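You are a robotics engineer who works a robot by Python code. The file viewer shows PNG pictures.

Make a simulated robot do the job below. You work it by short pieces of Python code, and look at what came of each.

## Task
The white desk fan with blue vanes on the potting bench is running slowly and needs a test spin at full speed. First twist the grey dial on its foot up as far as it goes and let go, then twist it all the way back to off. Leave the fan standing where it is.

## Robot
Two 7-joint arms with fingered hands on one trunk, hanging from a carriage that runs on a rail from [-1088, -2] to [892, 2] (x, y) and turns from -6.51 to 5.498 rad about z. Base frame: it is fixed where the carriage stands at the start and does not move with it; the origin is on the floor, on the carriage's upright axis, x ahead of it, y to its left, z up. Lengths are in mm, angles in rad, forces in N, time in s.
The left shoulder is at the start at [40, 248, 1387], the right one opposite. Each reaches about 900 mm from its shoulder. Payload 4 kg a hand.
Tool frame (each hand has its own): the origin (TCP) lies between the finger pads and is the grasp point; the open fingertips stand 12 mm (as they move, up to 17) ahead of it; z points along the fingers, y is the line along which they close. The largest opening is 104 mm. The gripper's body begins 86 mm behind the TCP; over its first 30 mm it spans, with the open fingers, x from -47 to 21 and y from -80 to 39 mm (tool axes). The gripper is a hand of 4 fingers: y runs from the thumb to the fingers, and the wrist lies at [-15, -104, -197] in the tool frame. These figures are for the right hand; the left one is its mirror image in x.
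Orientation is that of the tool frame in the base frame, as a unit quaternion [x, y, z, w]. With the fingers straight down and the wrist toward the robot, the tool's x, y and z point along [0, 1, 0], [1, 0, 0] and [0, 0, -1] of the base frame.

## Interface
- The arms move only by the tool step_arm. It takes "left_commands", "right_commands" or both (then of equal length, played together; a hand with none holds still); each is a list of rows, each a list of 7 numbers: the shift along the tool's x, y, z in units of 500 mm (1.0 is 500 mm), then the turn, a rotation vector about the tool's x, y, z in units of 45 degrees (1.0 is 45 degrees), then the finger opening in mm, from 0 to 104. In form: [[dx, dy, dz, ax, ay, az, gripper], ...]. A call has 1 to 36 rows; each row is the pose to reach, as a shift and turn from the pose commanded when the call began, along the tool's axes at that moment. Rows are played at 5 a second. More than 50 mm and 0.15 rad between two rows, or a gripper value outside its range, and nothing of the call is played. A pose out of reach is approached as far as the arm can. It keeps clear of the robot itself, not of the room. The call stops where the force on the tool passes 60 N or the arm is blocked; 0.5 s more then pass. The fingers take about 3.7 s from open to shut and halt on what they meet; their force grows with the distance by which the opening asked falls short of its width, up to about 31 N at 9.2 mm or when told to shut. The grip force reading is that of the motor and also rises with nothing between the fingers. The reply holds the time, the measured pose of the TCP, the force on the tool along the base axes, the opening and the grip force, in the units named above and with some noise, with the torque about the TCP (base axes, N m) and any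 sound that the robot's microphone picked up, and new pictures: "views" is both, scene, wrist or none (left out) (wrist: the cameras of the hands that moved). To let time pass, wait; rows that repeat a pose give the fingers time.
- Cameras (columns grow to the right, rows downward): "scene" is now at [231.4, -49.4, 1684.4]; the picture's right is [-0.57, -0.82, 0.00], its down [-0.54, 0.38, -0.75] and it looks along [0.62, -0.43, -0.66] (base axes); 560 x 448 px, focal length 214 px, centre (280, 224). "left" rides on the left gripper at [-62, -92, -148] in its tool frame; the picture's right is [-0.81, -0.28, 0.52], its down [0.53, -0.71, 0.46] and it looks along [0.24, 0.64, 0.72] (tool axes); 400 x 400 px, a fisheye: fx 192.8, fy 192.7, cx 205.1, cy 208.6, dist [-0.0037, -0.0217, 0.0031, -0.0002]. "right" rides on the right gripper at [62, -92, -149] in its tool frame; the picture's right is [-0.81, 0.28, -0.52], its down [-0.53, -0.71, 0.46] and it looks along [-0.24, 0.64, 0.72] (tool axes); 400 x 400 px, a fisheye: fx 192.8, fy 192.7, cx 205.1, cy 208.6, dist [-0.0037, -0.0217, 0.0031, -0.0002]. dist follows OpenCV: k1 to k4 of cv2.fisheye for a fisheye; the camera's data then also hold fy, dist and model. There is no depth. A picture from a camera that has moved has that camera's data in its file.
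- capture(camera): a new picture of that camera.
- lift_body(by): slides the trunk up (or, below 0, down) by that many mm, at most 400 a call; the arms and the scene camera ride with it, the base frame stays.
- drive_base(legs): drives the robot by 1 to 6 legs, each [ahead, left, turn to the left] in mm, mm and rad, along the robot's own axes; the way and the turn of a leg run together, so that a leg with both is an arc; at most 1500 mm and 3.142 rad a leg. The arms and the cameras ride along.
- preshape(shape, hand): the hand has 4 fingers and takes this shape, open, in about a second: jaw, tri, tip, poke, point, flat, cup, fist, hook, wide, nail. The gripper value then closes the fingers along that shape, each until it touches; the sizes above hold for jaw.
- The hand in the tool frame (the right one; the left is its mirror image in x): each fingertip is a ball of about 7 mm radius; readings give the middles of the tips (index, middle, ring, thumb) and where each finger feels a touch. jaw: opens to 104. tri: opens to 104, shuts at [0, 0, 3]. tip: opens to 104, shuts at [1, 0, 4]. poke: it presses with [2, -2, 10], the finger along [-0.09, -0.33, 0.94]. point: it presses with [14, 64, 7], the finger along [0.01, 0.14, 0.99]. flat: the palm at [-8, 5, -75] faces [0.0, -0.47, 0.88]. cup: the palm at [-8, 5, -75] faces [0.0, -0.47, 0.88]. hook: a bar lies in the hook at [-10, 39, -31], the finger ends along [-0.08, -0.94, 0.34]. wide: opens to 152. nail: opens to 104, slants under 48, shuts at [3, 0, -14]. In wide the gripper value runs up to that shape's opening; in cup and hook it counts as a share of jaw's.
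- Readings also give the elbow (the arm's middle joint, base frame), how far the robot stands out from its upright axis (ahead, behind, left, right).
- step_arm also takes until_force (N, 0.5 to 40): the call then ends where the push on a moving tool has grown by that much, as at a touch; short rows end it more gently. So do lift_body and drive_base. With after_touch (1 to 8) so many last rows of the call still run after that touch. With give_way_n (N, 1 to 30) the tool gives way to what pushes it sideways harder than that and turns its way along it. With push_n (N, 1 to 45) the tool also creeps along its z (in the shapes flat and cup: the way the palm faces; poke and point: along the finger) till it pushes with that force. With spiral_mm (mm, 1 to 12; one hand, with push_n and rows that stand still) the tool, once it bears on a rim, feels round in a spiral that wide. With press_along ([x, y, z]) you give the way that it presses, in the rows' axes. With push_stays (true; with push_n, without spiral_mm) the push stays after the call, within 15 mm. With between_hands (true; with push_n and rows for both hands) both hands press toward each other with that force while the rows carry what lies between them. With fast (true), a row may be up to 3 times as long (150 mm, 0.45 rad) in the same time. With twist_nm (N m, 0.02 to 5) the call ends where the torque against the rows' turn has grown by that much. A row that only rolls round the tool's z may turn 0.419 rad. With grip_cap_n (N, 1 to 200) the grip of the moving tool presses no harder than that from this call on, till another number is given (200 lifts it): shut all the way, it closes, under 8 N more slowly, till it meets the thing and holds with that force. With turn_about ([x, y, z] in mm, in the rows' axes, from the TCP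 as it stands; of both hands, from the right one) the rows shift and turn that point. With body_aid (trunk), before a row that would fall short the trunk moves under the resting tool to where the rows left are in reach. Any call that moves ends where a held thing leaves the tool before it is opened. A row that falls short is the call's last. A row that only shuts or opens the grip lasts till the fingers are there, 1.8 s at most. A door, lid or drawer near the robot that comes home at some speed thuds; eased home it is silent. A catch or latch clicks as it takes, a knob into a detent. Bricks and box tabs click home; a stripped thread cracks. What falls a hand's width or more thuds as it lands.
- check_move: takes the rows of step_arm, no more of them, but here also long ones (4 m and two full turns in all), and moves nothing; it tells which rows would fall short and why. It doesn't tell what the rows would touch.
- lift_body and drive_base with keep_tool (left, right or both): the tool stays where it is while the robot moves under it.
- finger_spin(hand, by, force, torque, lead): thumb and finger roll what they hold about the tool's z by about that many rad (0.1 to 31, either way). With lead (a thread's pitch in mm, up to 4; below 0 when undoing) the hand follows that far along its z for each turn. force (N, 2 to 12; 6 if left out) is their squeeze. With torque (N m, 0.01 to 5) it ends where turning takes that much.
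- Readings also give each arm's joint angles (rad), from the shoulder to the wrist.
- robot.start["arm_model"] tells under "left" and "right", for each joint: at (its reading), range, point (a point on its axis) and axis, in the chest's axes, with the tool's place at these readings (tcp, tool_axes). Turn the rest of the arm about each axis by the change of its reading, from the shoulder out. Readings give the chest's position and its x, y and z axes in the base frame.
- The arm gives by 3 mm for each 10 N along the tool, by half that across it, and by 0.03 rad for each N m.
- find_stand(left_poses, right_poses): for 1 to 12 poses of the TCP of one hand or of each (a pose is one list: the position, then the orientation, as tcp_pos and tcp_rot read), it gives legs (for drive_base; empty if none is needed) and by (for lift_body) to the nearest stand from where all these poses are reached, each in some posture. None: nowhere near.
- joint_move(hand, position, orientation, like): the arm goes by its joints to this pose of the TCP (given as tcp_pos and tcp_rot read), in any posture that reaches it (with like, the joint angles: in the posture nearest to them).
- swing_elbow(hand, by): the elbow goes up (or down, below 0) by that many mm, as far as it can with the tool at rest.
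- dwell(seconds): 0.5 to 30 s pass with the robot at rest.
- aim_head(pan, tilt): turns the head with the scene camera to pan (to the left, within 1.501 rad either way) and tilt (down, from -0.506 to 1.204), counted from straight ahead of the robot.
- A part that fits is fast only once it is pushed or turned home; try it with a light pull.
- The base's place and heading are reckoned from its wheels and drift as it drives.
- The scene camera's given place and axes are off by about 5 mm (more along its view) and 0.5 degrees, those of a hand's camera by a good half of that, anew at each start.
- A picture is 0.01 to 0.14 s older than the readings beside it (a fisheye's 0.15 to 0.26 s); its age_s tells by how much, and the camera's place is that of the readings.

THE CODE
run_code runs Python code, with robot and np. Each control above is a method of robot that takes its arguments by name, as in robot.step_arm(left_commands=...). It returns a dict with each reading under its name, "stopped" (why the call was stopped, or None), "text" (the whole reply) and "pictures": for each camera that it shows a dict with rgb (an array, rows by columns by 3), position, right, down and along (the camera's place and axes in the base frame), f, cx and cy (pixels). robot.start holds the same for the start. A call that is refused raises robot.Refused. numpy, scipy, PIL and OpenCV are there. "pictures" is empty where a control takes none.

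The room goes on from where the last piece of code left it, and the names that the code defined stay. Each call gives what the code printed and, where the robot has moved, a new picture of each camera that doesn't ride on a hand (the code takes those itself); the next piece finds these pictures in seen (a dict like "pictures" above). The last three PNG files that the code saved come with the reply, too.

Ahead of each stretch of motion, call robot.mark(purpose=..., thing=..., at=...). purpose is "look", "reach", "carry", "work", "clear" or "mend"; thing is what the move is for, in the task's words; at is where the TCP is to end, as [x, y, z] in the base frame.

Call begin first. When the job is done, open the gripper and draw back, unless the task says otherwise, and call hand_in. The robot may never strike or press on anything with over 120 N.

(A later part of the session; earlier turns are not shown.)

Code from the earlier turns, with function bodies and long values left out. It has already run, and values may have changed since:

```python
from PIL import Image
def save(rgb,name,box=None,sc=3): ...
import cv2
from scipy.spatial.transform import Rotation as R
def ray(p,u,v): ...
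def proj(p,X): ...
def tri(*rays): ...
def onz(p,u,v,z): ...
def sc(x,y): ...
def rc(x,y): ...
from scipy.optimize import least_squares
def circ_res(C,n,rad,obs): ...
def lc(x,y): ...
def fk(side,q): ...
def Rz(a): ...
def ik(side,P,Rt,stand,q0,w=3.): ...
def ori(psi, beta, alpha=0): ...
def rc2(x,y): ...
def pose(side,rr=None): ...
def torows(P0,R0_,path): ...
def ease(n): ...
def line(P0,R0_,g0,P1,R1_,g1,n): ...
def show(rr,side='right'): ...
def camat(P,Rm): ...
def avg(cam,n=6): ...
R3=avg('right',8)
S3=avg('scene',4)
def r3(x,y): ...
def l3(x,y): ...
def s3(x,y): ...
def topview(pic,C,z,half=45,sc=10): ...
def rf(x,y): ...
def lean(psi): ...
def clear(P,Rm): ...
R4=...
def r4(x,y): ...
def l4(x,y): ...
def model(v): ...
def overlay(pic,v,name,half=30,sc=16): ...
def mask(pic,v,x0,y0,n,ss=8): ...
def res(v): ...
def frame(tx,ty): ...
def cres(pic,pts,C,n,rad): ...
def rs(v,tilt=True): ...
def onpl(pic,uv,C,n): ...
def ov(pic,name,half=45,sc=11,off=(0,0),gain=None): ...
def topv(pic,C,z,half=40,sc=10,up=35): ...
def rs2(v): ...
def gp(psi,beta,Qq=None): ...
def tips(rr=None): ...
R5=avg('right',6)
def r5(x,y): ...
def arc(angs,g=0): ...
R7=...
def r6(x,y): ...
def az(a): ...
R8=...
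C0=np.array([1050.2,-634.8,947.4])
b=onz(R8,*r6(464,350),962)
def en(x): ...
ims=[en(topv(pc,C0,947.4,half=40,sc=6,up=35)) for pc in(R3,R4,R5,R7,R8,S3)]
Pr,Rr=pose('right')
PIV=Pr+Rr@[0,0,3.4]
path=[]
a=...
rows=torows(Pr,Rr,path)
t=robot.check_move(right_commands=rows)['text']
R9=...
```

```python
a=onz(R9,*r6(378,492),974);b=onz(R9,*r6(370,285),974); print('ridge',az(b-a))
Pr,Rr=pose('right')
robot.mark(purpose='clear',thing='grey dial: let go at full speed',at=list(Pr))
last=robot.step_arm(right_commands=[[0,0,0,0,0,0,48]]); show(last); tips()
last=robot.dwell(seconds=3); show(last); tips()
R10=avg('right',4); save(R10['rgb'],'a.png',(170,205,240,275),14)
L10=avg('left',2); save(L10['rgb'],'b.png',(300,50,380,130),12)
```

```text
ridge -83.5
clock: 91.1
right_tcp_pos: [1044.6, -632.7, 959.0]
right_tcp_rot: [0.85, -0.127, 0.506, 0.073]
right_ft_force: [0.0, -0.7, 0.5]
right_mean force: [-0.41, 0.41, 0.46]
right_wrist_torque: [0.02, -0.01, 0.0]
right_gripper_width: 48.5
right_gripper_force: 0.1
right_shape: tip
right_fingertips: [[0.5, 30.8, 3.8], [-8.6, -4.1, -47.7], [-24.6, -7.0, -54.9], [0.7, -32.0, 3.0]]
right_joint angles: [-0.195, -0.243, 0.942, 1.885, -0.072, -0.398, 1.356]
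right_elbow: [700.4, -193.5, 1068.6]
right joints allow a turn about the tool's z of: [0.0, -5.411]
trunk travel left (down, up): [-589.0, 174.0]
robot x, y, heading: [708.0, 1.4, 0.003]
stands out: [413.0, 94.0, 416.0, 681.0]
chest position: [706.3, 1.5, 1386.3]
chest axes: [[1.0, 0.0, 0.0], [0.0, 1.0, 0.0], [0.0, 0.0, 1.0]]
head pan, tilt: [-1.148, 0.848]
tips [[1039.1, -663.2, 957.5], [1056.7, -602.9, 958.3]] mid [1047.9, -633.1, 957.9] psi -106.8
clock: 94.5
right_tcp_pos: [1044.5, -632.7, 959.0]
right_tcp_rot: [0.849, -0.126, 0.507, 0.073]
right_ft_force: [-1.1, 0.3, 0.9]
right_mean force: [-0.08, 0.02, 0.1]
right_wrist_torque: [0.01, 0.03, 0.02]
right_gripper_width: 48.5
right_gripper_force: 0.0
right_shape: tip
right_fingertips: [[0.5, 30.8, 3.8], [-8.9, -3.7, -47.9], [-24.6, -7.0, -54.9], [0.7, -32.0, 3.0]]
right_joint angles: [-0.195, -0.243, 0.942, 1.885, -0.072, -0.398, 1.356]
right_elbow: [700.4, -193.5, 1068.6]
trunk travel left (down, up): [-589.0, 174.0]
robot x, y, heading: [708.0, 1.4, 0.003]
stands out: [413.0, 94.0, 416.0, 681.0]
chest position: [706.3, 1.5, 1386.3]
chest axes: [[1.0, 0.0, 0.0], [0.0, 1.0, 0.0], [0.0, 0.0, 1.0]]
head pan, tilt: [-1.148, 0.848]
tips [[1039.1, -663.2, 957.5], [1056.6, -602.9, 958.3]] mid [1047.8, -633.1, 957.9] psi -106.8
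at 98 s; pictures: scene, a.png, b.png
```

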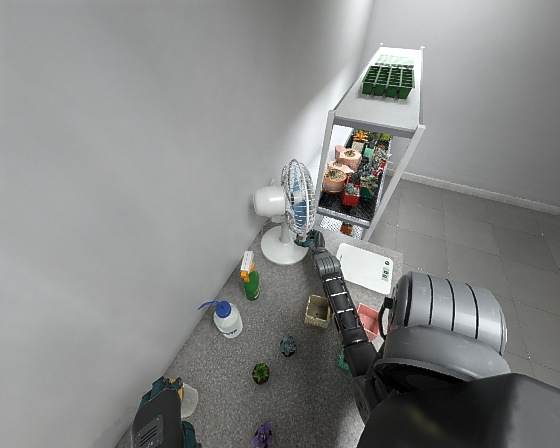

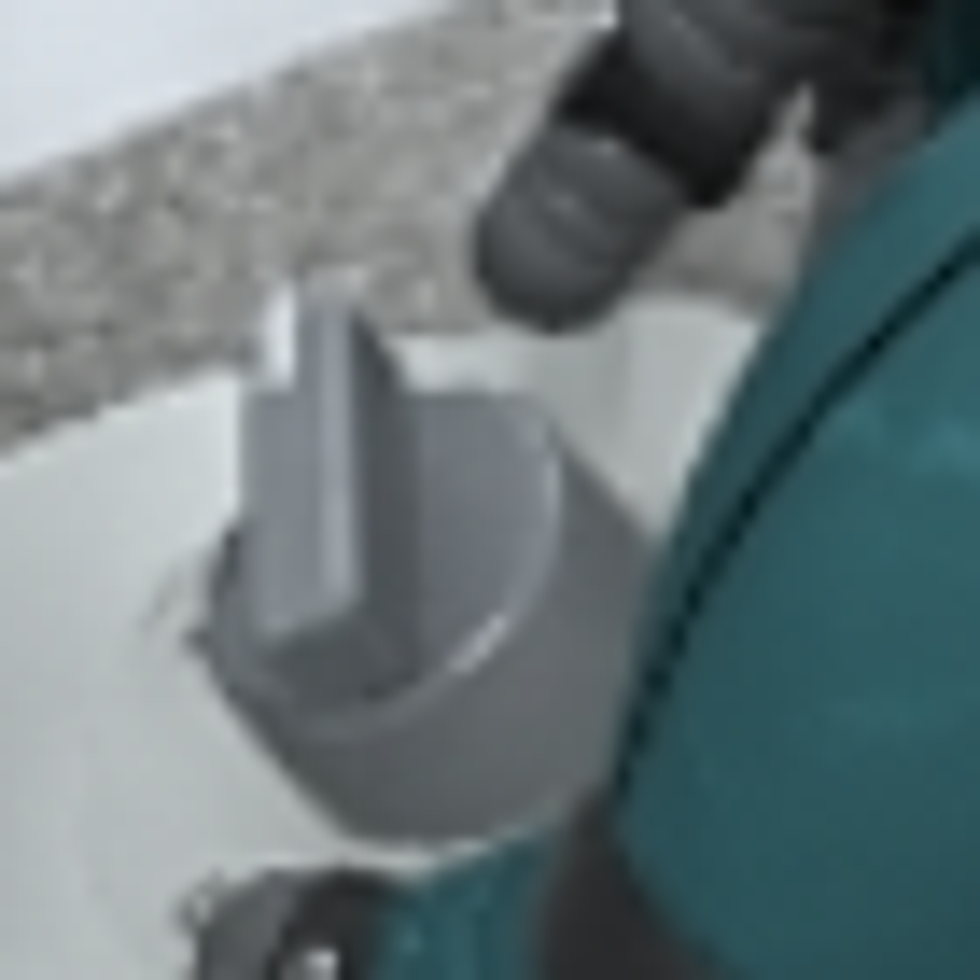

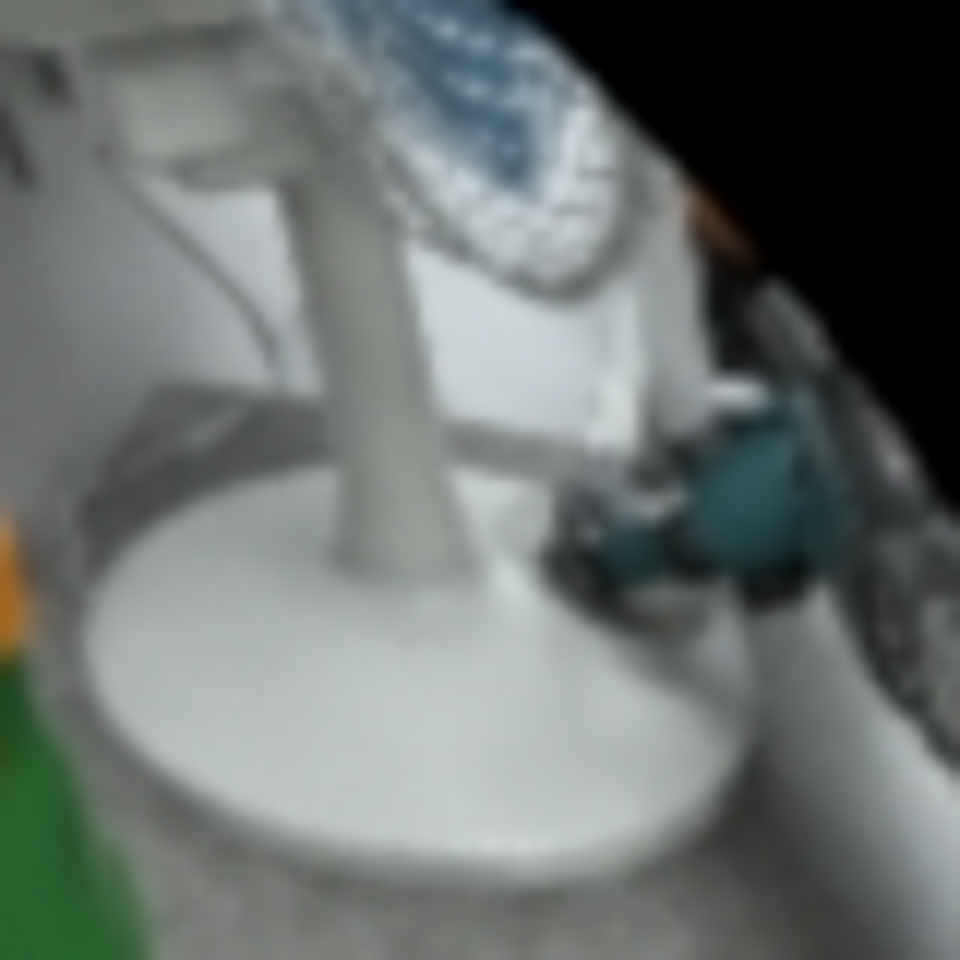

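```python
top10=[r5(*q) for q in [(208,610),(222,550),(225,680),(290,730),(360,725),(440,685),(510,615),(553,520),(550,440),(505,395),(440,390)]]
g=least_squares(lambda v:cres(R10,top10,np.array([v[0],v[1],962]),np.array([0,0,1.]),v[2]),[1050,-635,14.5]); print(g.x)
print('ridge',az(onz(R10,*r5(300,290),974)-onz(R10,*r5(305,620),974)))
Pr,Rr=pose('right'); P=Pr+[0.3,0,-0.8]
robot.mark(purpose='reach',thing='grey dial on the foot of the fan',at=list(P))
last=robot.step_arm(right_commands=torows(Pr,Rr,[(P,Rr,38),(P,Rr,0)]),grip_cap_n=15); show(last); tips()
def stroke(psis,betas,pivs,g=0,q=(0.6,-0.6,3.8)):
    return [(np.array(pv)-ori(ps,be)@np.array(q),ori(ps,be),g) for ps,be,pv in zip(psis,betas,pivs)]
def cur():
    P_,R_=pose('right'); return np.degrees(np.arctan2(R_[1,1],R_[0,1])),np.degrees(np.arccos(-R_[2,2])),P_+R_@[0.6,-0.6,3.8]
ps0,be0,pv0=cur(); print(ps0,be0,pv0)
s=ease(14); pv1=np.array([1049.3,-634.3,957.3])
path=stroke(ps0+61*s,be0+(57-be0)*np.clip((s-.25)/.75,0,1),pv0+(pv1-pv0)*s[:,None])
Pr,Rr=pose('right'); rows=torows(Pr,Rr,path)
t=robot.check_move(right_commands=rows)['text'];print(t,[clear(a,b)['cam'] for a,b,_ in path])
if 'short' not in t and 22<last['right_gripper_width']<32 and last['right_gripper_force']>8:
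    robot.mark(purpose='work',thing='grey dial: twist all the way back to off',at=list(path[-1][0]))
    last=robot.step_arm(right_commands=rows,twist_nm=0.2); show(last); tips()
R11=avg('right',2); save(R11['rgb'],'a.png',(150,195,250,305),9); save(R11['all'][0],'b.png',None,2)
```

```text
[1050.31631525 -634.6294549    14.14186414]
ridge -84.5
clock: 100.0
right_tcp_pos: [1045.9, -635.8, 957.8]
right_tcp_rot: [0.85, -0.127, 0.506, 0.075]
right_ft_force: [0.1, 0.1, 0.8]
right_wrist_torque: [0.02, 0.02, 0.03]
right_gripper_width: 24.4
right_gripper_force: 14.9
right_shape: tip
right_fingertips: [[-0.5, 18.3, 3.4], [-8.9, -3.4, -52.0], [-25.0, -6.9, -59.9], [-0.2, -21.9, 3.4]]
right_touch: [[-0.7, 14.7, 4.4], -, -, [0.5, -17.1, 3.8]]
right_joint angles: [-0.199, -0.232, 0.934, 1.876, -0.091, -0.396, 1.384]
right_elbow: [700.5, -194.8, 1069.1]
right joints allow a turn about the tool's z of: [0.0, -5.236]
trunk travel left (down, up): [-589.0, 174.0]
robot x, y, heading: [708.0, 1.4, 0.003]
stands out: [413.0, 94.0, 416.0, 674.0]
chest position: [705.4, 2.1, 1387.9]
chest axes: [[1.0, 0.0, -0.0001], [0.0, 1.0, 0.0], [0.0001, 0.0, 1.0]]
head pan, tilt: [-1.148, 0.848]
tips [[1043.2, -654.1, 955.7], [1055.1, -615.7, 956.0]] mid [1049.1, -634.9, 955.9] psi -107.0
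-106.96069176897036 61.521450126415544 [1049.54396925 -636.28268202  956.51605834]
every row is in reach
right fingertips at the last pose, as now bent (base frame): [[1062.0, -647.0, 957.0], [1008.0, -668.0, 981.0], [995.0, -677.0, 971.0], [1034.0, -619.0, 957.0]] [17, 20, 25, 31, 36, 42, 49, 55, 60, 66, 70, 73, 76, 78]
clock: 103.8
right_tcp_pos: [1045.9, -637.7, 958.3]
right_tcp_rot: [0.814, 0.329, 0.445, -0.176]
right_ft_force: [1.5, -3.0, 0.2]
right_wrist_torque: [0.02, -0.02, -0.01]
right_gripper_width: 22.0
right_gripper_force: 14.8
right_shape: tip
right_fingertips: [[0.2, 18.7, 5.0], [-7.7, -2.7, -58.4], [-25.0, -4.5, -65.3], [-0.6, -20.2, 3.2]]
right_touch: [[0.1, 15.9, 4.9], -, -, [0.2, -14.4, 3.7]]
right_joint angles: [-1.114, 1.133, 0.372, 1.389, 0.463, 0.531, 1.922]
right_elbow: [644.1, -546.1, 1304.4]
right joints allow a turn about the tool's z of: [0.175, -1.047]
trunk travel left (down, up): [-589.0, 174.0]
robot x, y, heading: [708.0, 1.4, 0.003]
stands out: [414.0, 145.0, 415.0, 742.0]
chest position: [705.7, 1.6, 1387.5]
chest axes: [[1.0, 0.0001, 0.0002], [-0.0001, 1.0, -0.0006], [-0.0002, 0.0006, 1.0]]
head pan, tilt: [-1.148, 0.848]
heard: click
tips [[1062.0, -648.2, 955.9], [1033.6, -621.5, 955.9]] mid [1047.8, -634.9, 955.9] psi -46.2
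at 105 s; pictures: scene, a.png, b.png
```

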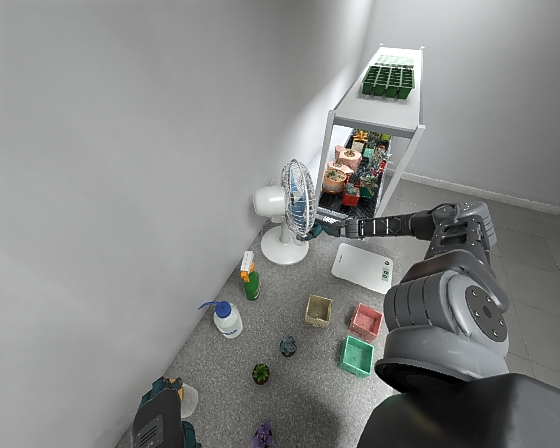

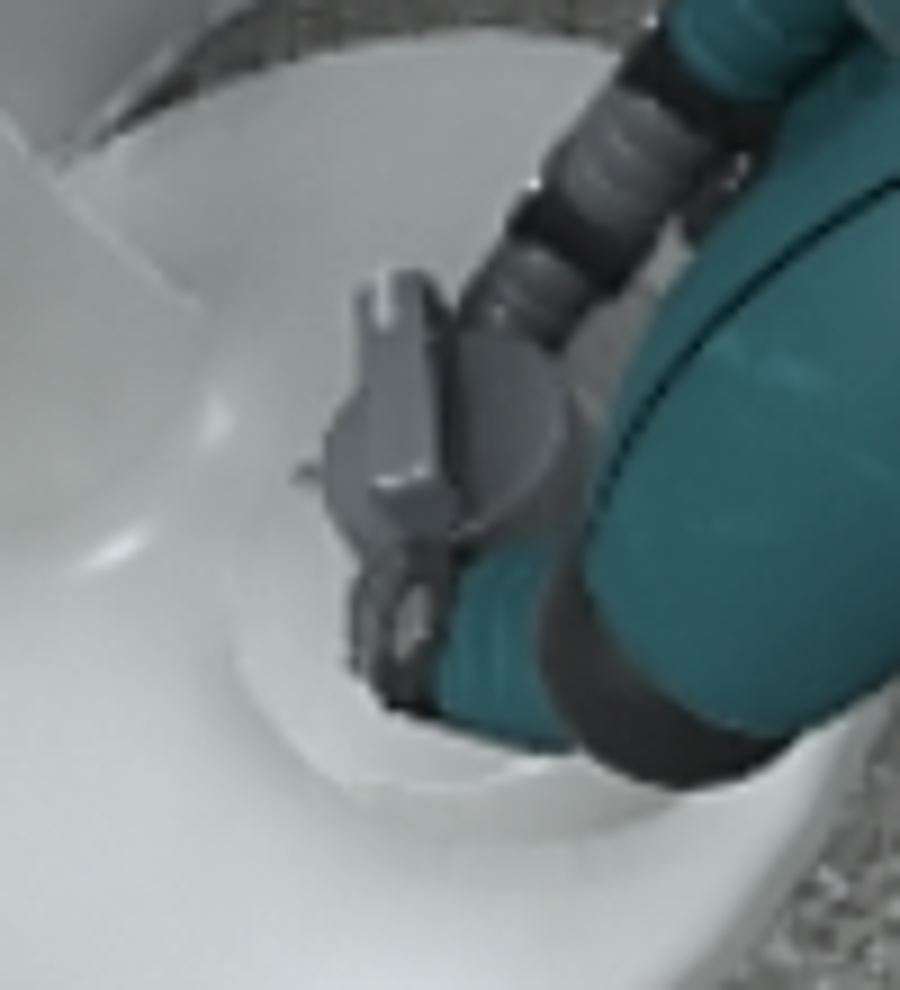

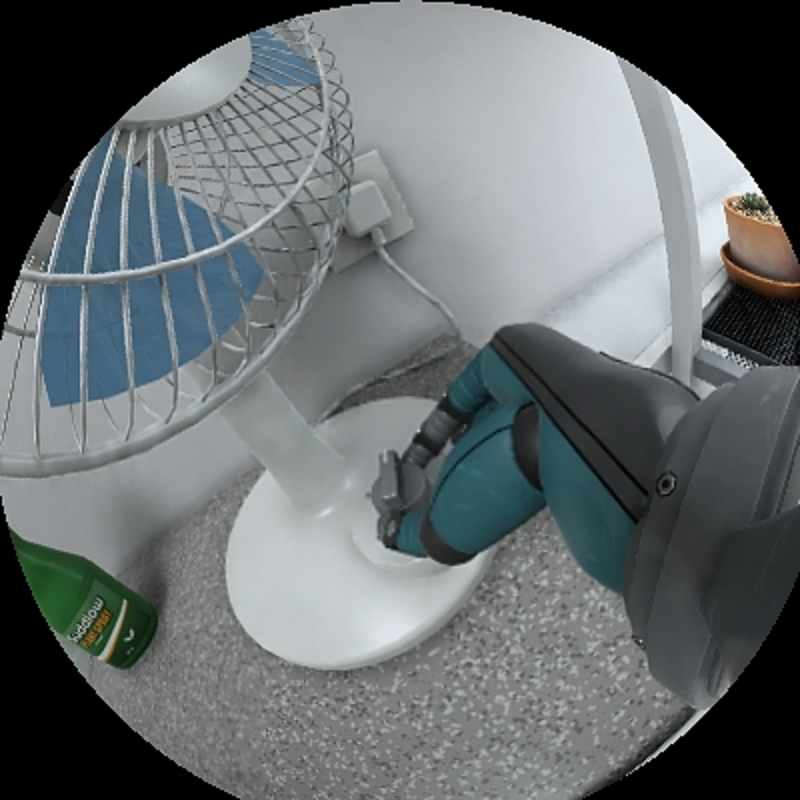

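```python
print('ridge',az(onz(R11,*r6(390,285),974)-onz(R11,*r6(403,480),974)))
ps0,be0,pv0=cur(); print(ps0,be0,pv0)
Pr,Rr=pose('right')
pvA=np.array([1049.6,-635.0,957.3]); pvB=np.array([1050.2,-635.3,957.2])
def plan(psA,tot=72):
    s=ease(7); back=stroke(ps0+(psA-ps0)*s,be0+0*s,pv0+(pvA-pv0)*s[:,None],44)
    a=np.r_[2,np.arange(6,55,4.5),np.arange(54,tot+.1,2.25)]
    fw=stroke(psA+a,be0+0*a,pvA+(pvB-pvA)*(a/tot)[:,None])
    return back,fw
for psA in(-82,-88):
    back,fw=plan(psA); print(psA,len(back),len(fw),robot.check_move(right_commands=torows(Pr,Rr,back+fw))['text'])
```

```text
ridge -23.0
-46.181369342303235 57.185304051134615 [1048.0302551  -634.83782633  956.74116227]
-82 7 21 every row is in reach
right fingertips at the last pose, as now bent (base frame): [[1070.0, -637.0, 957.0], [1039.0, -690.0, 984.0], [1036.0, -704.0, 973.0], [1032.0, -631.0, 958.0]]
-88 7 21 every row is in reach
right fingertips at the last pose, as now bent (base frame): [[1070.0, -639.0, 957.0], [1033.0, -688.0, 984.0], [1028.0, -702.0, 973.0], [1032.0, -629.0, 958.0]]
at 108 s; pictures: scene
```

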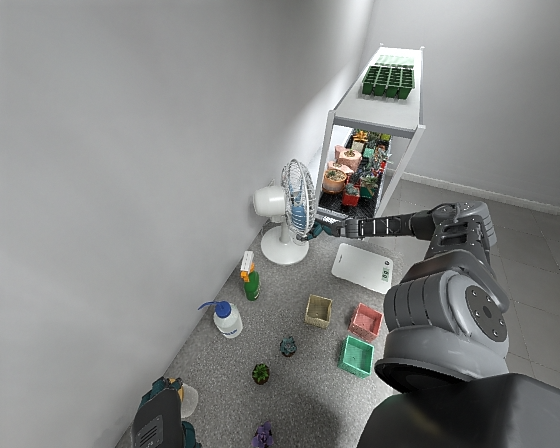

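```python
back,fw=plan(-82)
robot.mark(purpose='reach',thing='grey dial: new grip for the rest of the turn',at=list(back[-1][0]))
last=robot.step_arm(right_commands=torows(Pr,Rr,[(Pr,Rr,44)]+back)); tips()
ps0,be0,pv0=cur(); print(last['stopped'],pv0,last['right_ft_force'])
if last['stopped'] is None and np.linalg.norm(pv0-pvA)<3.5:
    last=robot.step_arm(right_commands=[[0,0,0,0,0,0,0]],grip_cap_n=18)
show(last); tips()
R12=avg('right',2); save(R12['rgb'],'a.png',(150,195,250,305),9)
```

```text
tips [[1054.7, -664.0, 957.8], [1045.8, -606.6, 958.6]] mid [1050.2, -635.3, 958.2] psi -81.8
None [1050.79639991 -634.90315108  958.54391834] [0.2, -0.9, -0.8]
clock: 112.9
right_tcp_pos: [1047.9, -635.7, 960.4]
right_tcp_rot: [0.876, 0.063, 0.477, -0.036]
right_ft_force: [1.2, -0.6, -1.4]
right_mean force: [0.06, 0.08, 0.12]
right_wrist_torque: [-0.01, 0.05, -0.02]
right_gripper_width: 25.4
right_gripper_force: 18.5
right_shape: tip
right_fingertips: [[0.1, 19.4, 4.4], [-9.2, -3.0, -53.5], [-25.2, -6.7, -60.2], [-0.4, -19.2, 2.3]]
right_touch: [[0.2, 15.1, 4.3], -, -, [-0.1, -14.9, 3.3]]
right_joint angles: [-0.733, 0.386, 0.628, 1.799, 0.278, -0.258, 1.649]
right_elbow: [566.3, -386.5, 1149.5]
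right joints allow a turn about the tool's z of: [2.793, -5.76]
trunk travel left (down, up): [-589.0, 174.0]
robot x, y, heading: [708.0, 1.4, 0.003]
stands out: [414.0, 213.0, 416.0, 691.0]
chest position: [705.8, 2.1, 1387.3]
chest axes: [[1.0, 0.0001, 0.0], [-0.0001, 1.0, 0.0], [0.0, 0.0, 1.0]]
head pan, tilt: [-1.148, 0.848]
tips [[1054.4, -654.3, 958.0], [1046.8, -616.4, 958.9]] mid [1050.6, -635.4, 958.5] psi -81.7
at 114 s; pictures: scene, a.png
```

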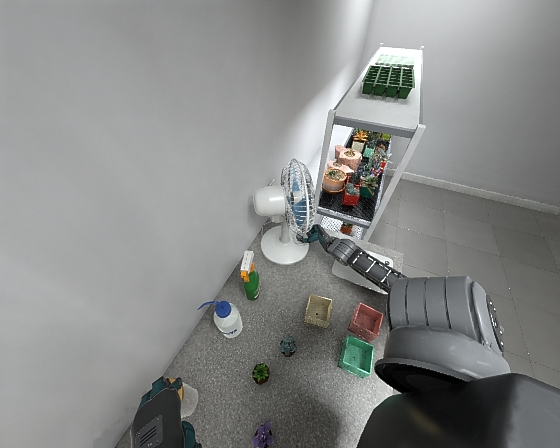

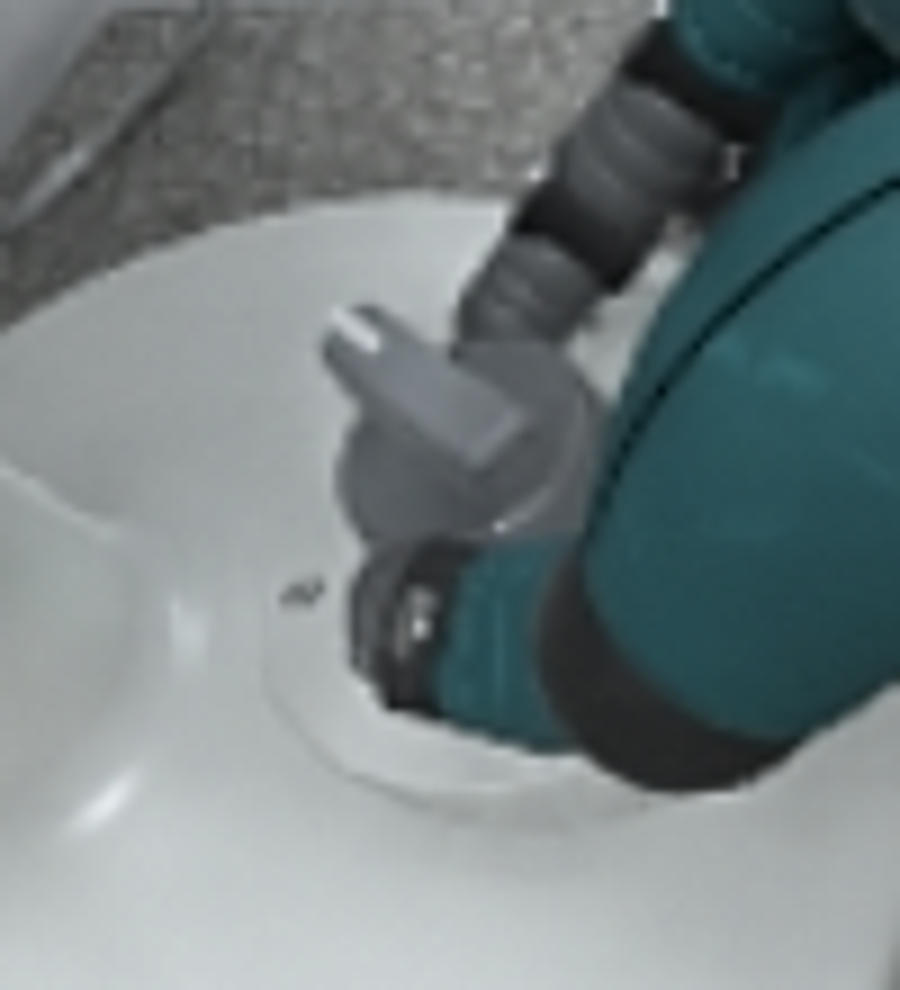

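```python
ps0,be0,pv0=cur(); Pr,Rr=pose('right')
a=np.r_[2,np.arange(6,52,4.5),np.arange(54,70.1,2)]
pvE=np.array([1050.2,-635.2,958.2])
fw=stroke(ps0+a,be0+0*a,pv0+(pvE-pv0)*(a/70)[:,None]); rows=torows(Pr,Rr,fw)
t=robot.check_move(right_commands=rows)['text'];print(t)
if 'short' not in t:
    robot.mark(purpose='work',thing='grey dial: twist all the way back to off',at=list(fw[-1][0]))
    last=robot.step_arm(right_commands=rows,twist_nm=0.18); show(last); tips()
R13=avg('right',3); save(R13['rgb'],'a.png',(150,195,250,305),9); save(R13['rgb'],'b.png',None,2)
```

```text
every row is in reach
right fingertips at the last pose, as now bent (base frame): [[1069.0, -638.0, 957.0], [1035.0, -690.0, 983.0], [1030.0, -703.0, 973.0], [1031.0, -632.0, 958.0]]
clock: 121.0
right_tcp_pos: [1050.1, -638.3, 960.2]
right_tcp_rot: [0.7, 0.531, 0.382, -0.287]
right_ft_force: [1.0, 0.0, 0.5]
right_wrist_torque: [-0.03, -0.09, -0.12]
right_gripper_width: 24.9
right_gripper_force: 18.2
right_shape: tip
right_fingertips: [[0.5, 17.8, 2.6], [-9.7, -3.1, -59.3], [-24.0, -5.2, -64.8], [2.1, -21.1, 3.6]]
right_touch: [[-0.4, 14.1, 3.9], -, -, [0.2, -15.9, 3.2]]
right_joint angles: [-0.323, 1.218, -0.262, 0.806, -0.094, 1.173, 2.197]
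right_elbow: [736.8, -547.6, 1263.6]
right joints allow a turn about the tool's z of: [1.047, -0.175]
trunk travel left (down, up): [-589.0, 174.0]
robot x, y, heading: [708.0, 1.4, 0.003]
stands out: [414.0, 94.0, 416.0, 838.0]
chest position: [706.4, 1.4, 1387.2]
chest axes: [[1.0, 0.0, 0.0001], [0.0, 1.0, 0.0], [-0.0001, 0.0, 1.0]]
head pan, tilt: [-1.148, 0.848]
heard: click
stopped in row 20 (right hand): the torque grew by the amount asked; the commanded pose is now the measured one
tips [[1067.9, -640.8, 959.3], [1030.9, -628.6, 959.9]] mid [1049.4, -634.7, 959.6] psi -15.8
at 123 s; pictures: scene, a.png, b.png
```

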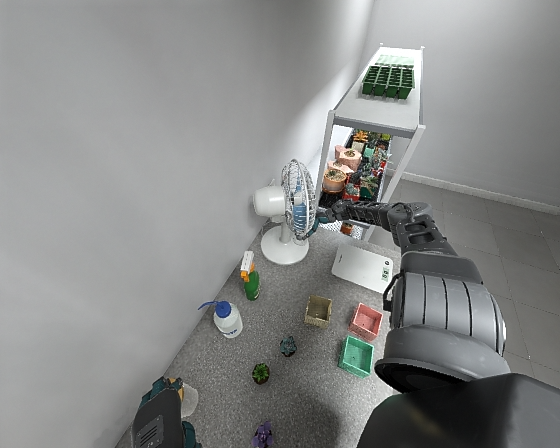

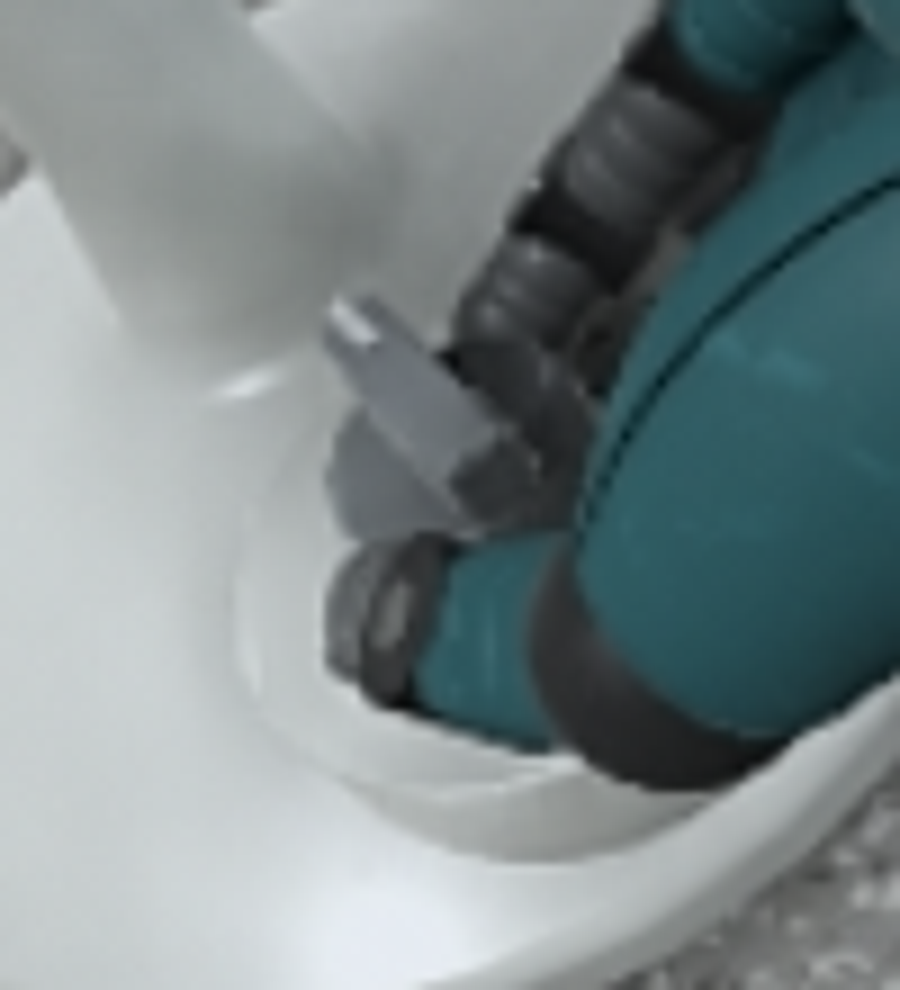

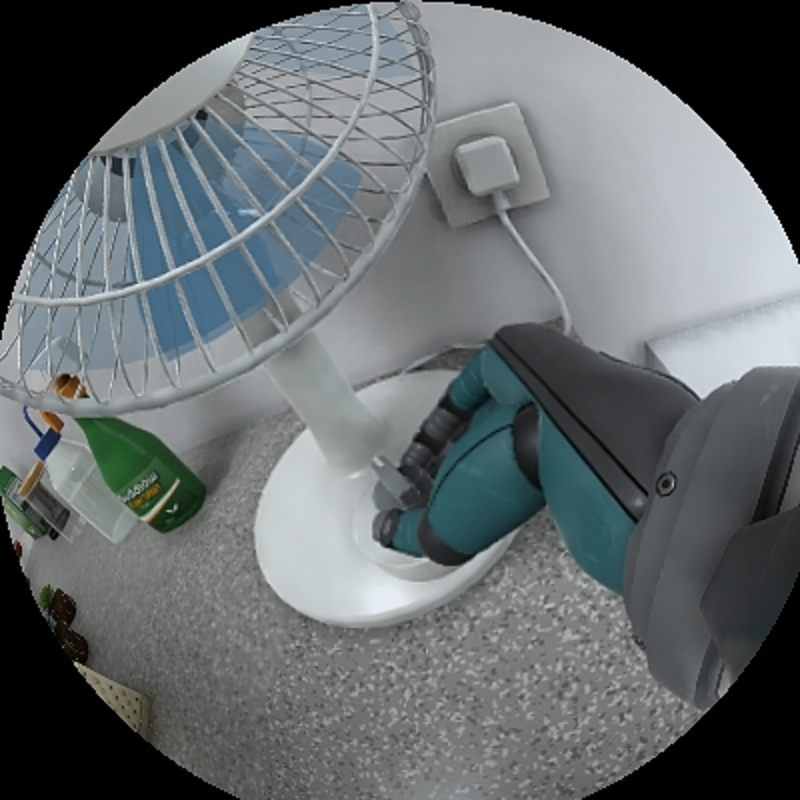

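```python
print('ridge',az(onz(R13,*r6(348,308),974)-onz(R13,*r6(472,455),974)))
from scipy.interpolate import CubicSpline
ps0,be0,pv0=cur(); Pr,Rr=pose('right')
END=np.array([915,-680,1020.])
W=np.array([Pr,Pr+15*lean(ps0)+[0,0,9],Pr+32*lean(ps0)+[-5,0,21],[1000,-680,1000],END])
d=np.r_[0,np.cumsum(np.linalg.norm(np.diff(W,axis=0),axis=1))]; cs=CubicSpline(d,W,bc_type='natural')
ss=np.array([6,16,29,45,66,92,120,145,d[-1]-6,d[-1]])
path=[(Pr,Rr,54)]+[(cs(x),ori(ps0-18*max(0,x-16)/d[-1],be0),54) for x in ss]
print(d[-1],[min(clear(a,b).values()) for a,b,_ in path]); print([((a+b@[0,34,4])-C0).round().tolist() for a,b,_ in path])
rows=torows(Pr,Rr,path); t=robot.check_move(right_commands=rows)['text'];print(t)
if 'short' not in t and min(min(clear(a,b).values()) for a,b,_ in path)>20:
    robot.mark(purpose='clear',thing='grey dial on the foot of the fan',at=list(END))
    last=robot.step_arm(right_commands=rows); show(last)
    last=robot.dwell(seconds=6)
    R14=avg('right',4); save(R14['rgb'],'a.png',(120,185,210,275),10)
    Image.fromarray(np.hstack([a[20:240,:220] for a in R14['all']])).save('b.png')
    S14=avg('scene',2); Image.fromarray(np.hstack([cv2.resize(x['rgb'][140:400,190:420],None,fx=3,fy=3,interpolation=cv2.INTER_CUBIC) for x in(S3,S14)])).save('c.png')
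```

```text
ridge 32.4
169.67124310351556 [44, 45, 46, 51, 57, 68, 84, 103, 123, 138, 142]
[[34.0, -10.0, 11.0], [32.0, -14.0, 14.0], [30.0, -23.0, 19.0], [25.0, -34.0, 26.0], [16.0, -45.0, 34.0], [-1.0, -52.0, 44.0], [-27.0, -56.0, 54.0], [-55.0, -59.0, 61.0], [-80.0, -60.0, 66.0], [-99.0, -60.0, 69.0], [-105.0, -60.0, 70.0]]
every row is in reach
right fingertips at the last pose, as now bent (base frame): [[931.0, -687.0, 1017.0], [883.0, -724.0, 1043.0], [875.0, -736.0, 1034.0], [898.0, -666.0, 1018.0]]
clock: 127.5
right_tcp_pos: [915.1, -679.8, 1019.2]
right_tcp_rot: [0.768, 0.426, 0.418, -0.231]
right_ft_force: [0.2, 0.7, 0.5]
right_wrist_torque: [-0.02, -0.01, -0.03]
right_gripper_width: 54.4
right_gripper_force: 0.1
right_shape: tip
right_fingertips: [[0.5, 33.7, 4.4], [-8.6, -3.7, -47.9], [-25.8, -7.2, -56.0], [0.0, -35.9, 3.5]]
right_joint angles: [-1.159, 0.871, 0.787, 1.206, -0.356, 1.061, 2.402]
right_elbow: [576.6, -507.7, 1290.7]
right joints allow a turn about the tool's z of: [0.349, -0.873]
trunk travel left (down, up): [-589.0, 174.0]
robot x, y, heading: [708.0, 1.4, 0.003]
stands out: [414.0, 204.0, 416.0, 827.0]
chest position: [706.4, 1.3, 1387.5]
chest axes: [[1.0, 0.0, 0.0], [0.0, 1.0, 0.0], [0.0, 0.0, 1.0]]
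head pan, tilt: [-1.148, 0.848]
at 134 s; pictures: scene, a.png, b.png, c.png
```

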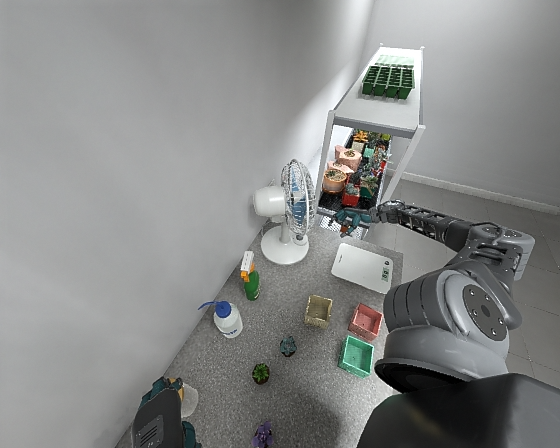

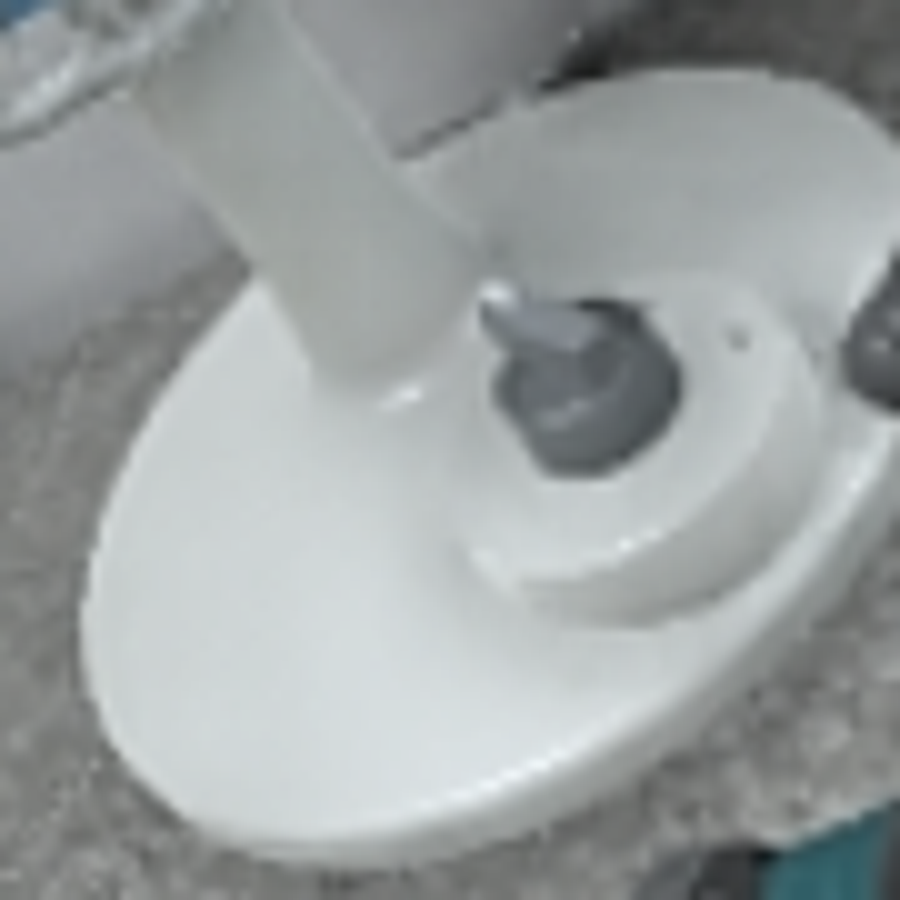

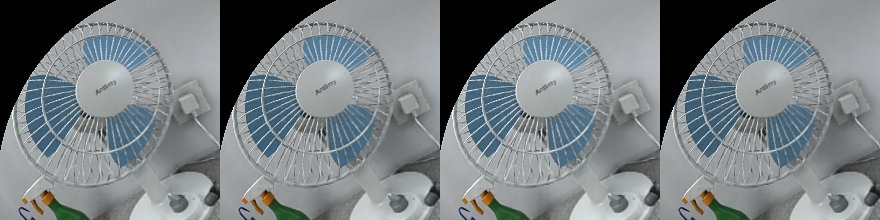

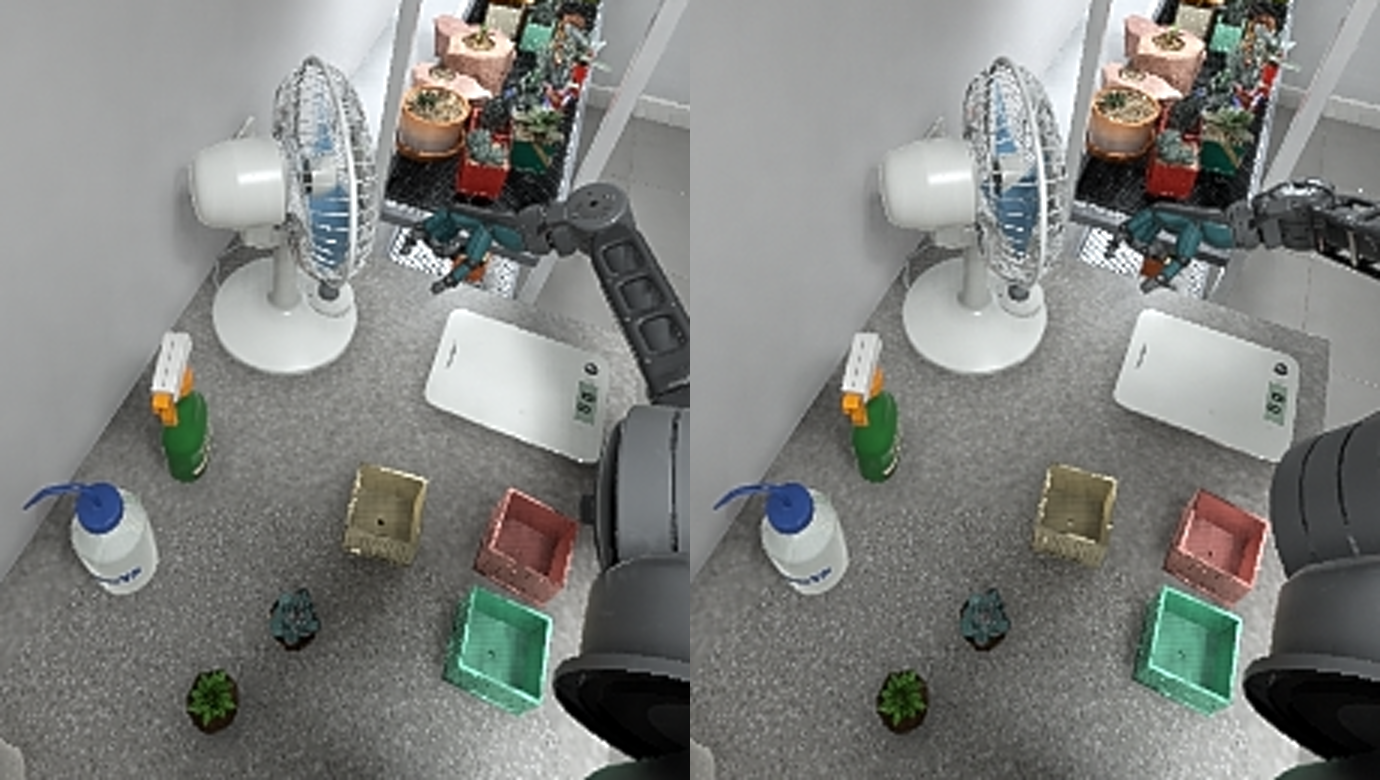

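```python
A=robot.capture(camera='right')['pictures']['right']
last=robot.dwell(seconds=2.7)
B=robot.capture(camera='right')['pictures']['right']
last=robot.dwell(seconds=1.6)
C=robot.capture(camera='right')['pictures']['right']
save(np.hstack([x['rgb'][20:260,:220] for x in(A,B,C)]),'a.png',None,2)
def r14(x,y): return (120+x/10-.5,185+y/10-.5)
print('ridge',az(onz(R14,*r14(490,295),974)-onz(R14,*r14(590,345),974)))
```

```text
ridge 31.6
at 138 s; pictures: scene, a.png
```

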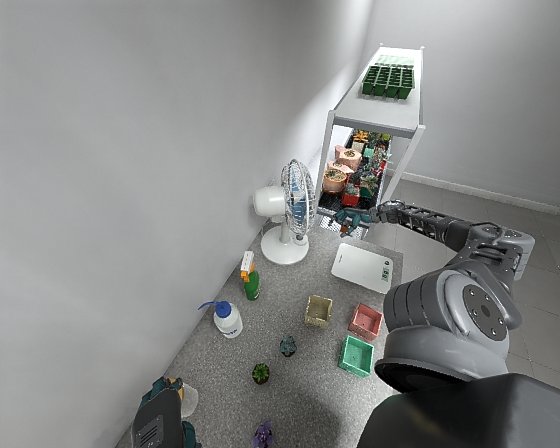

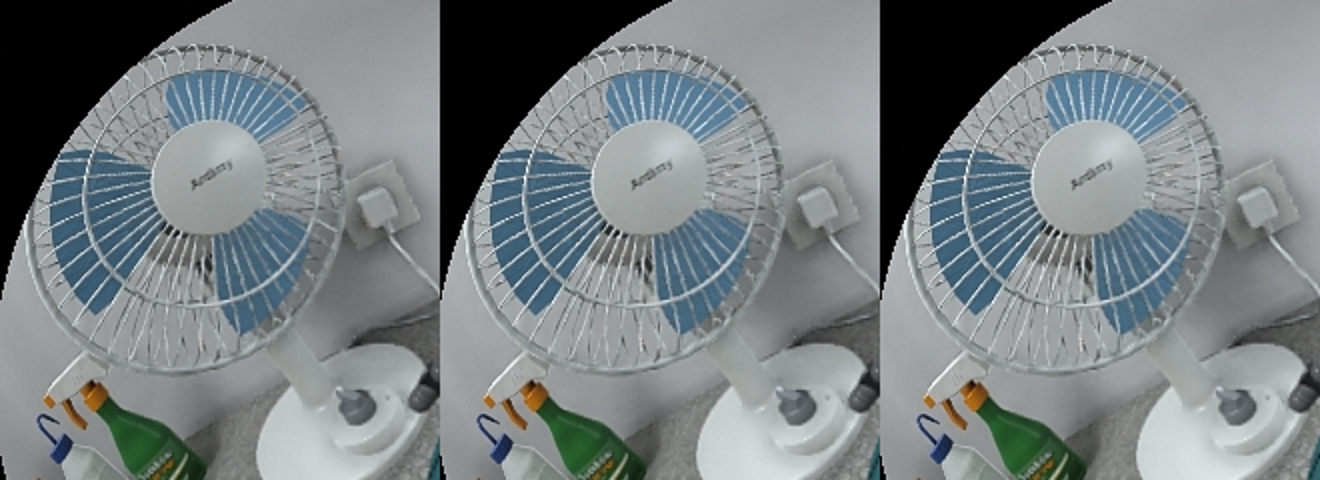

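Request:
hand_in()

```text
Handed in.
```

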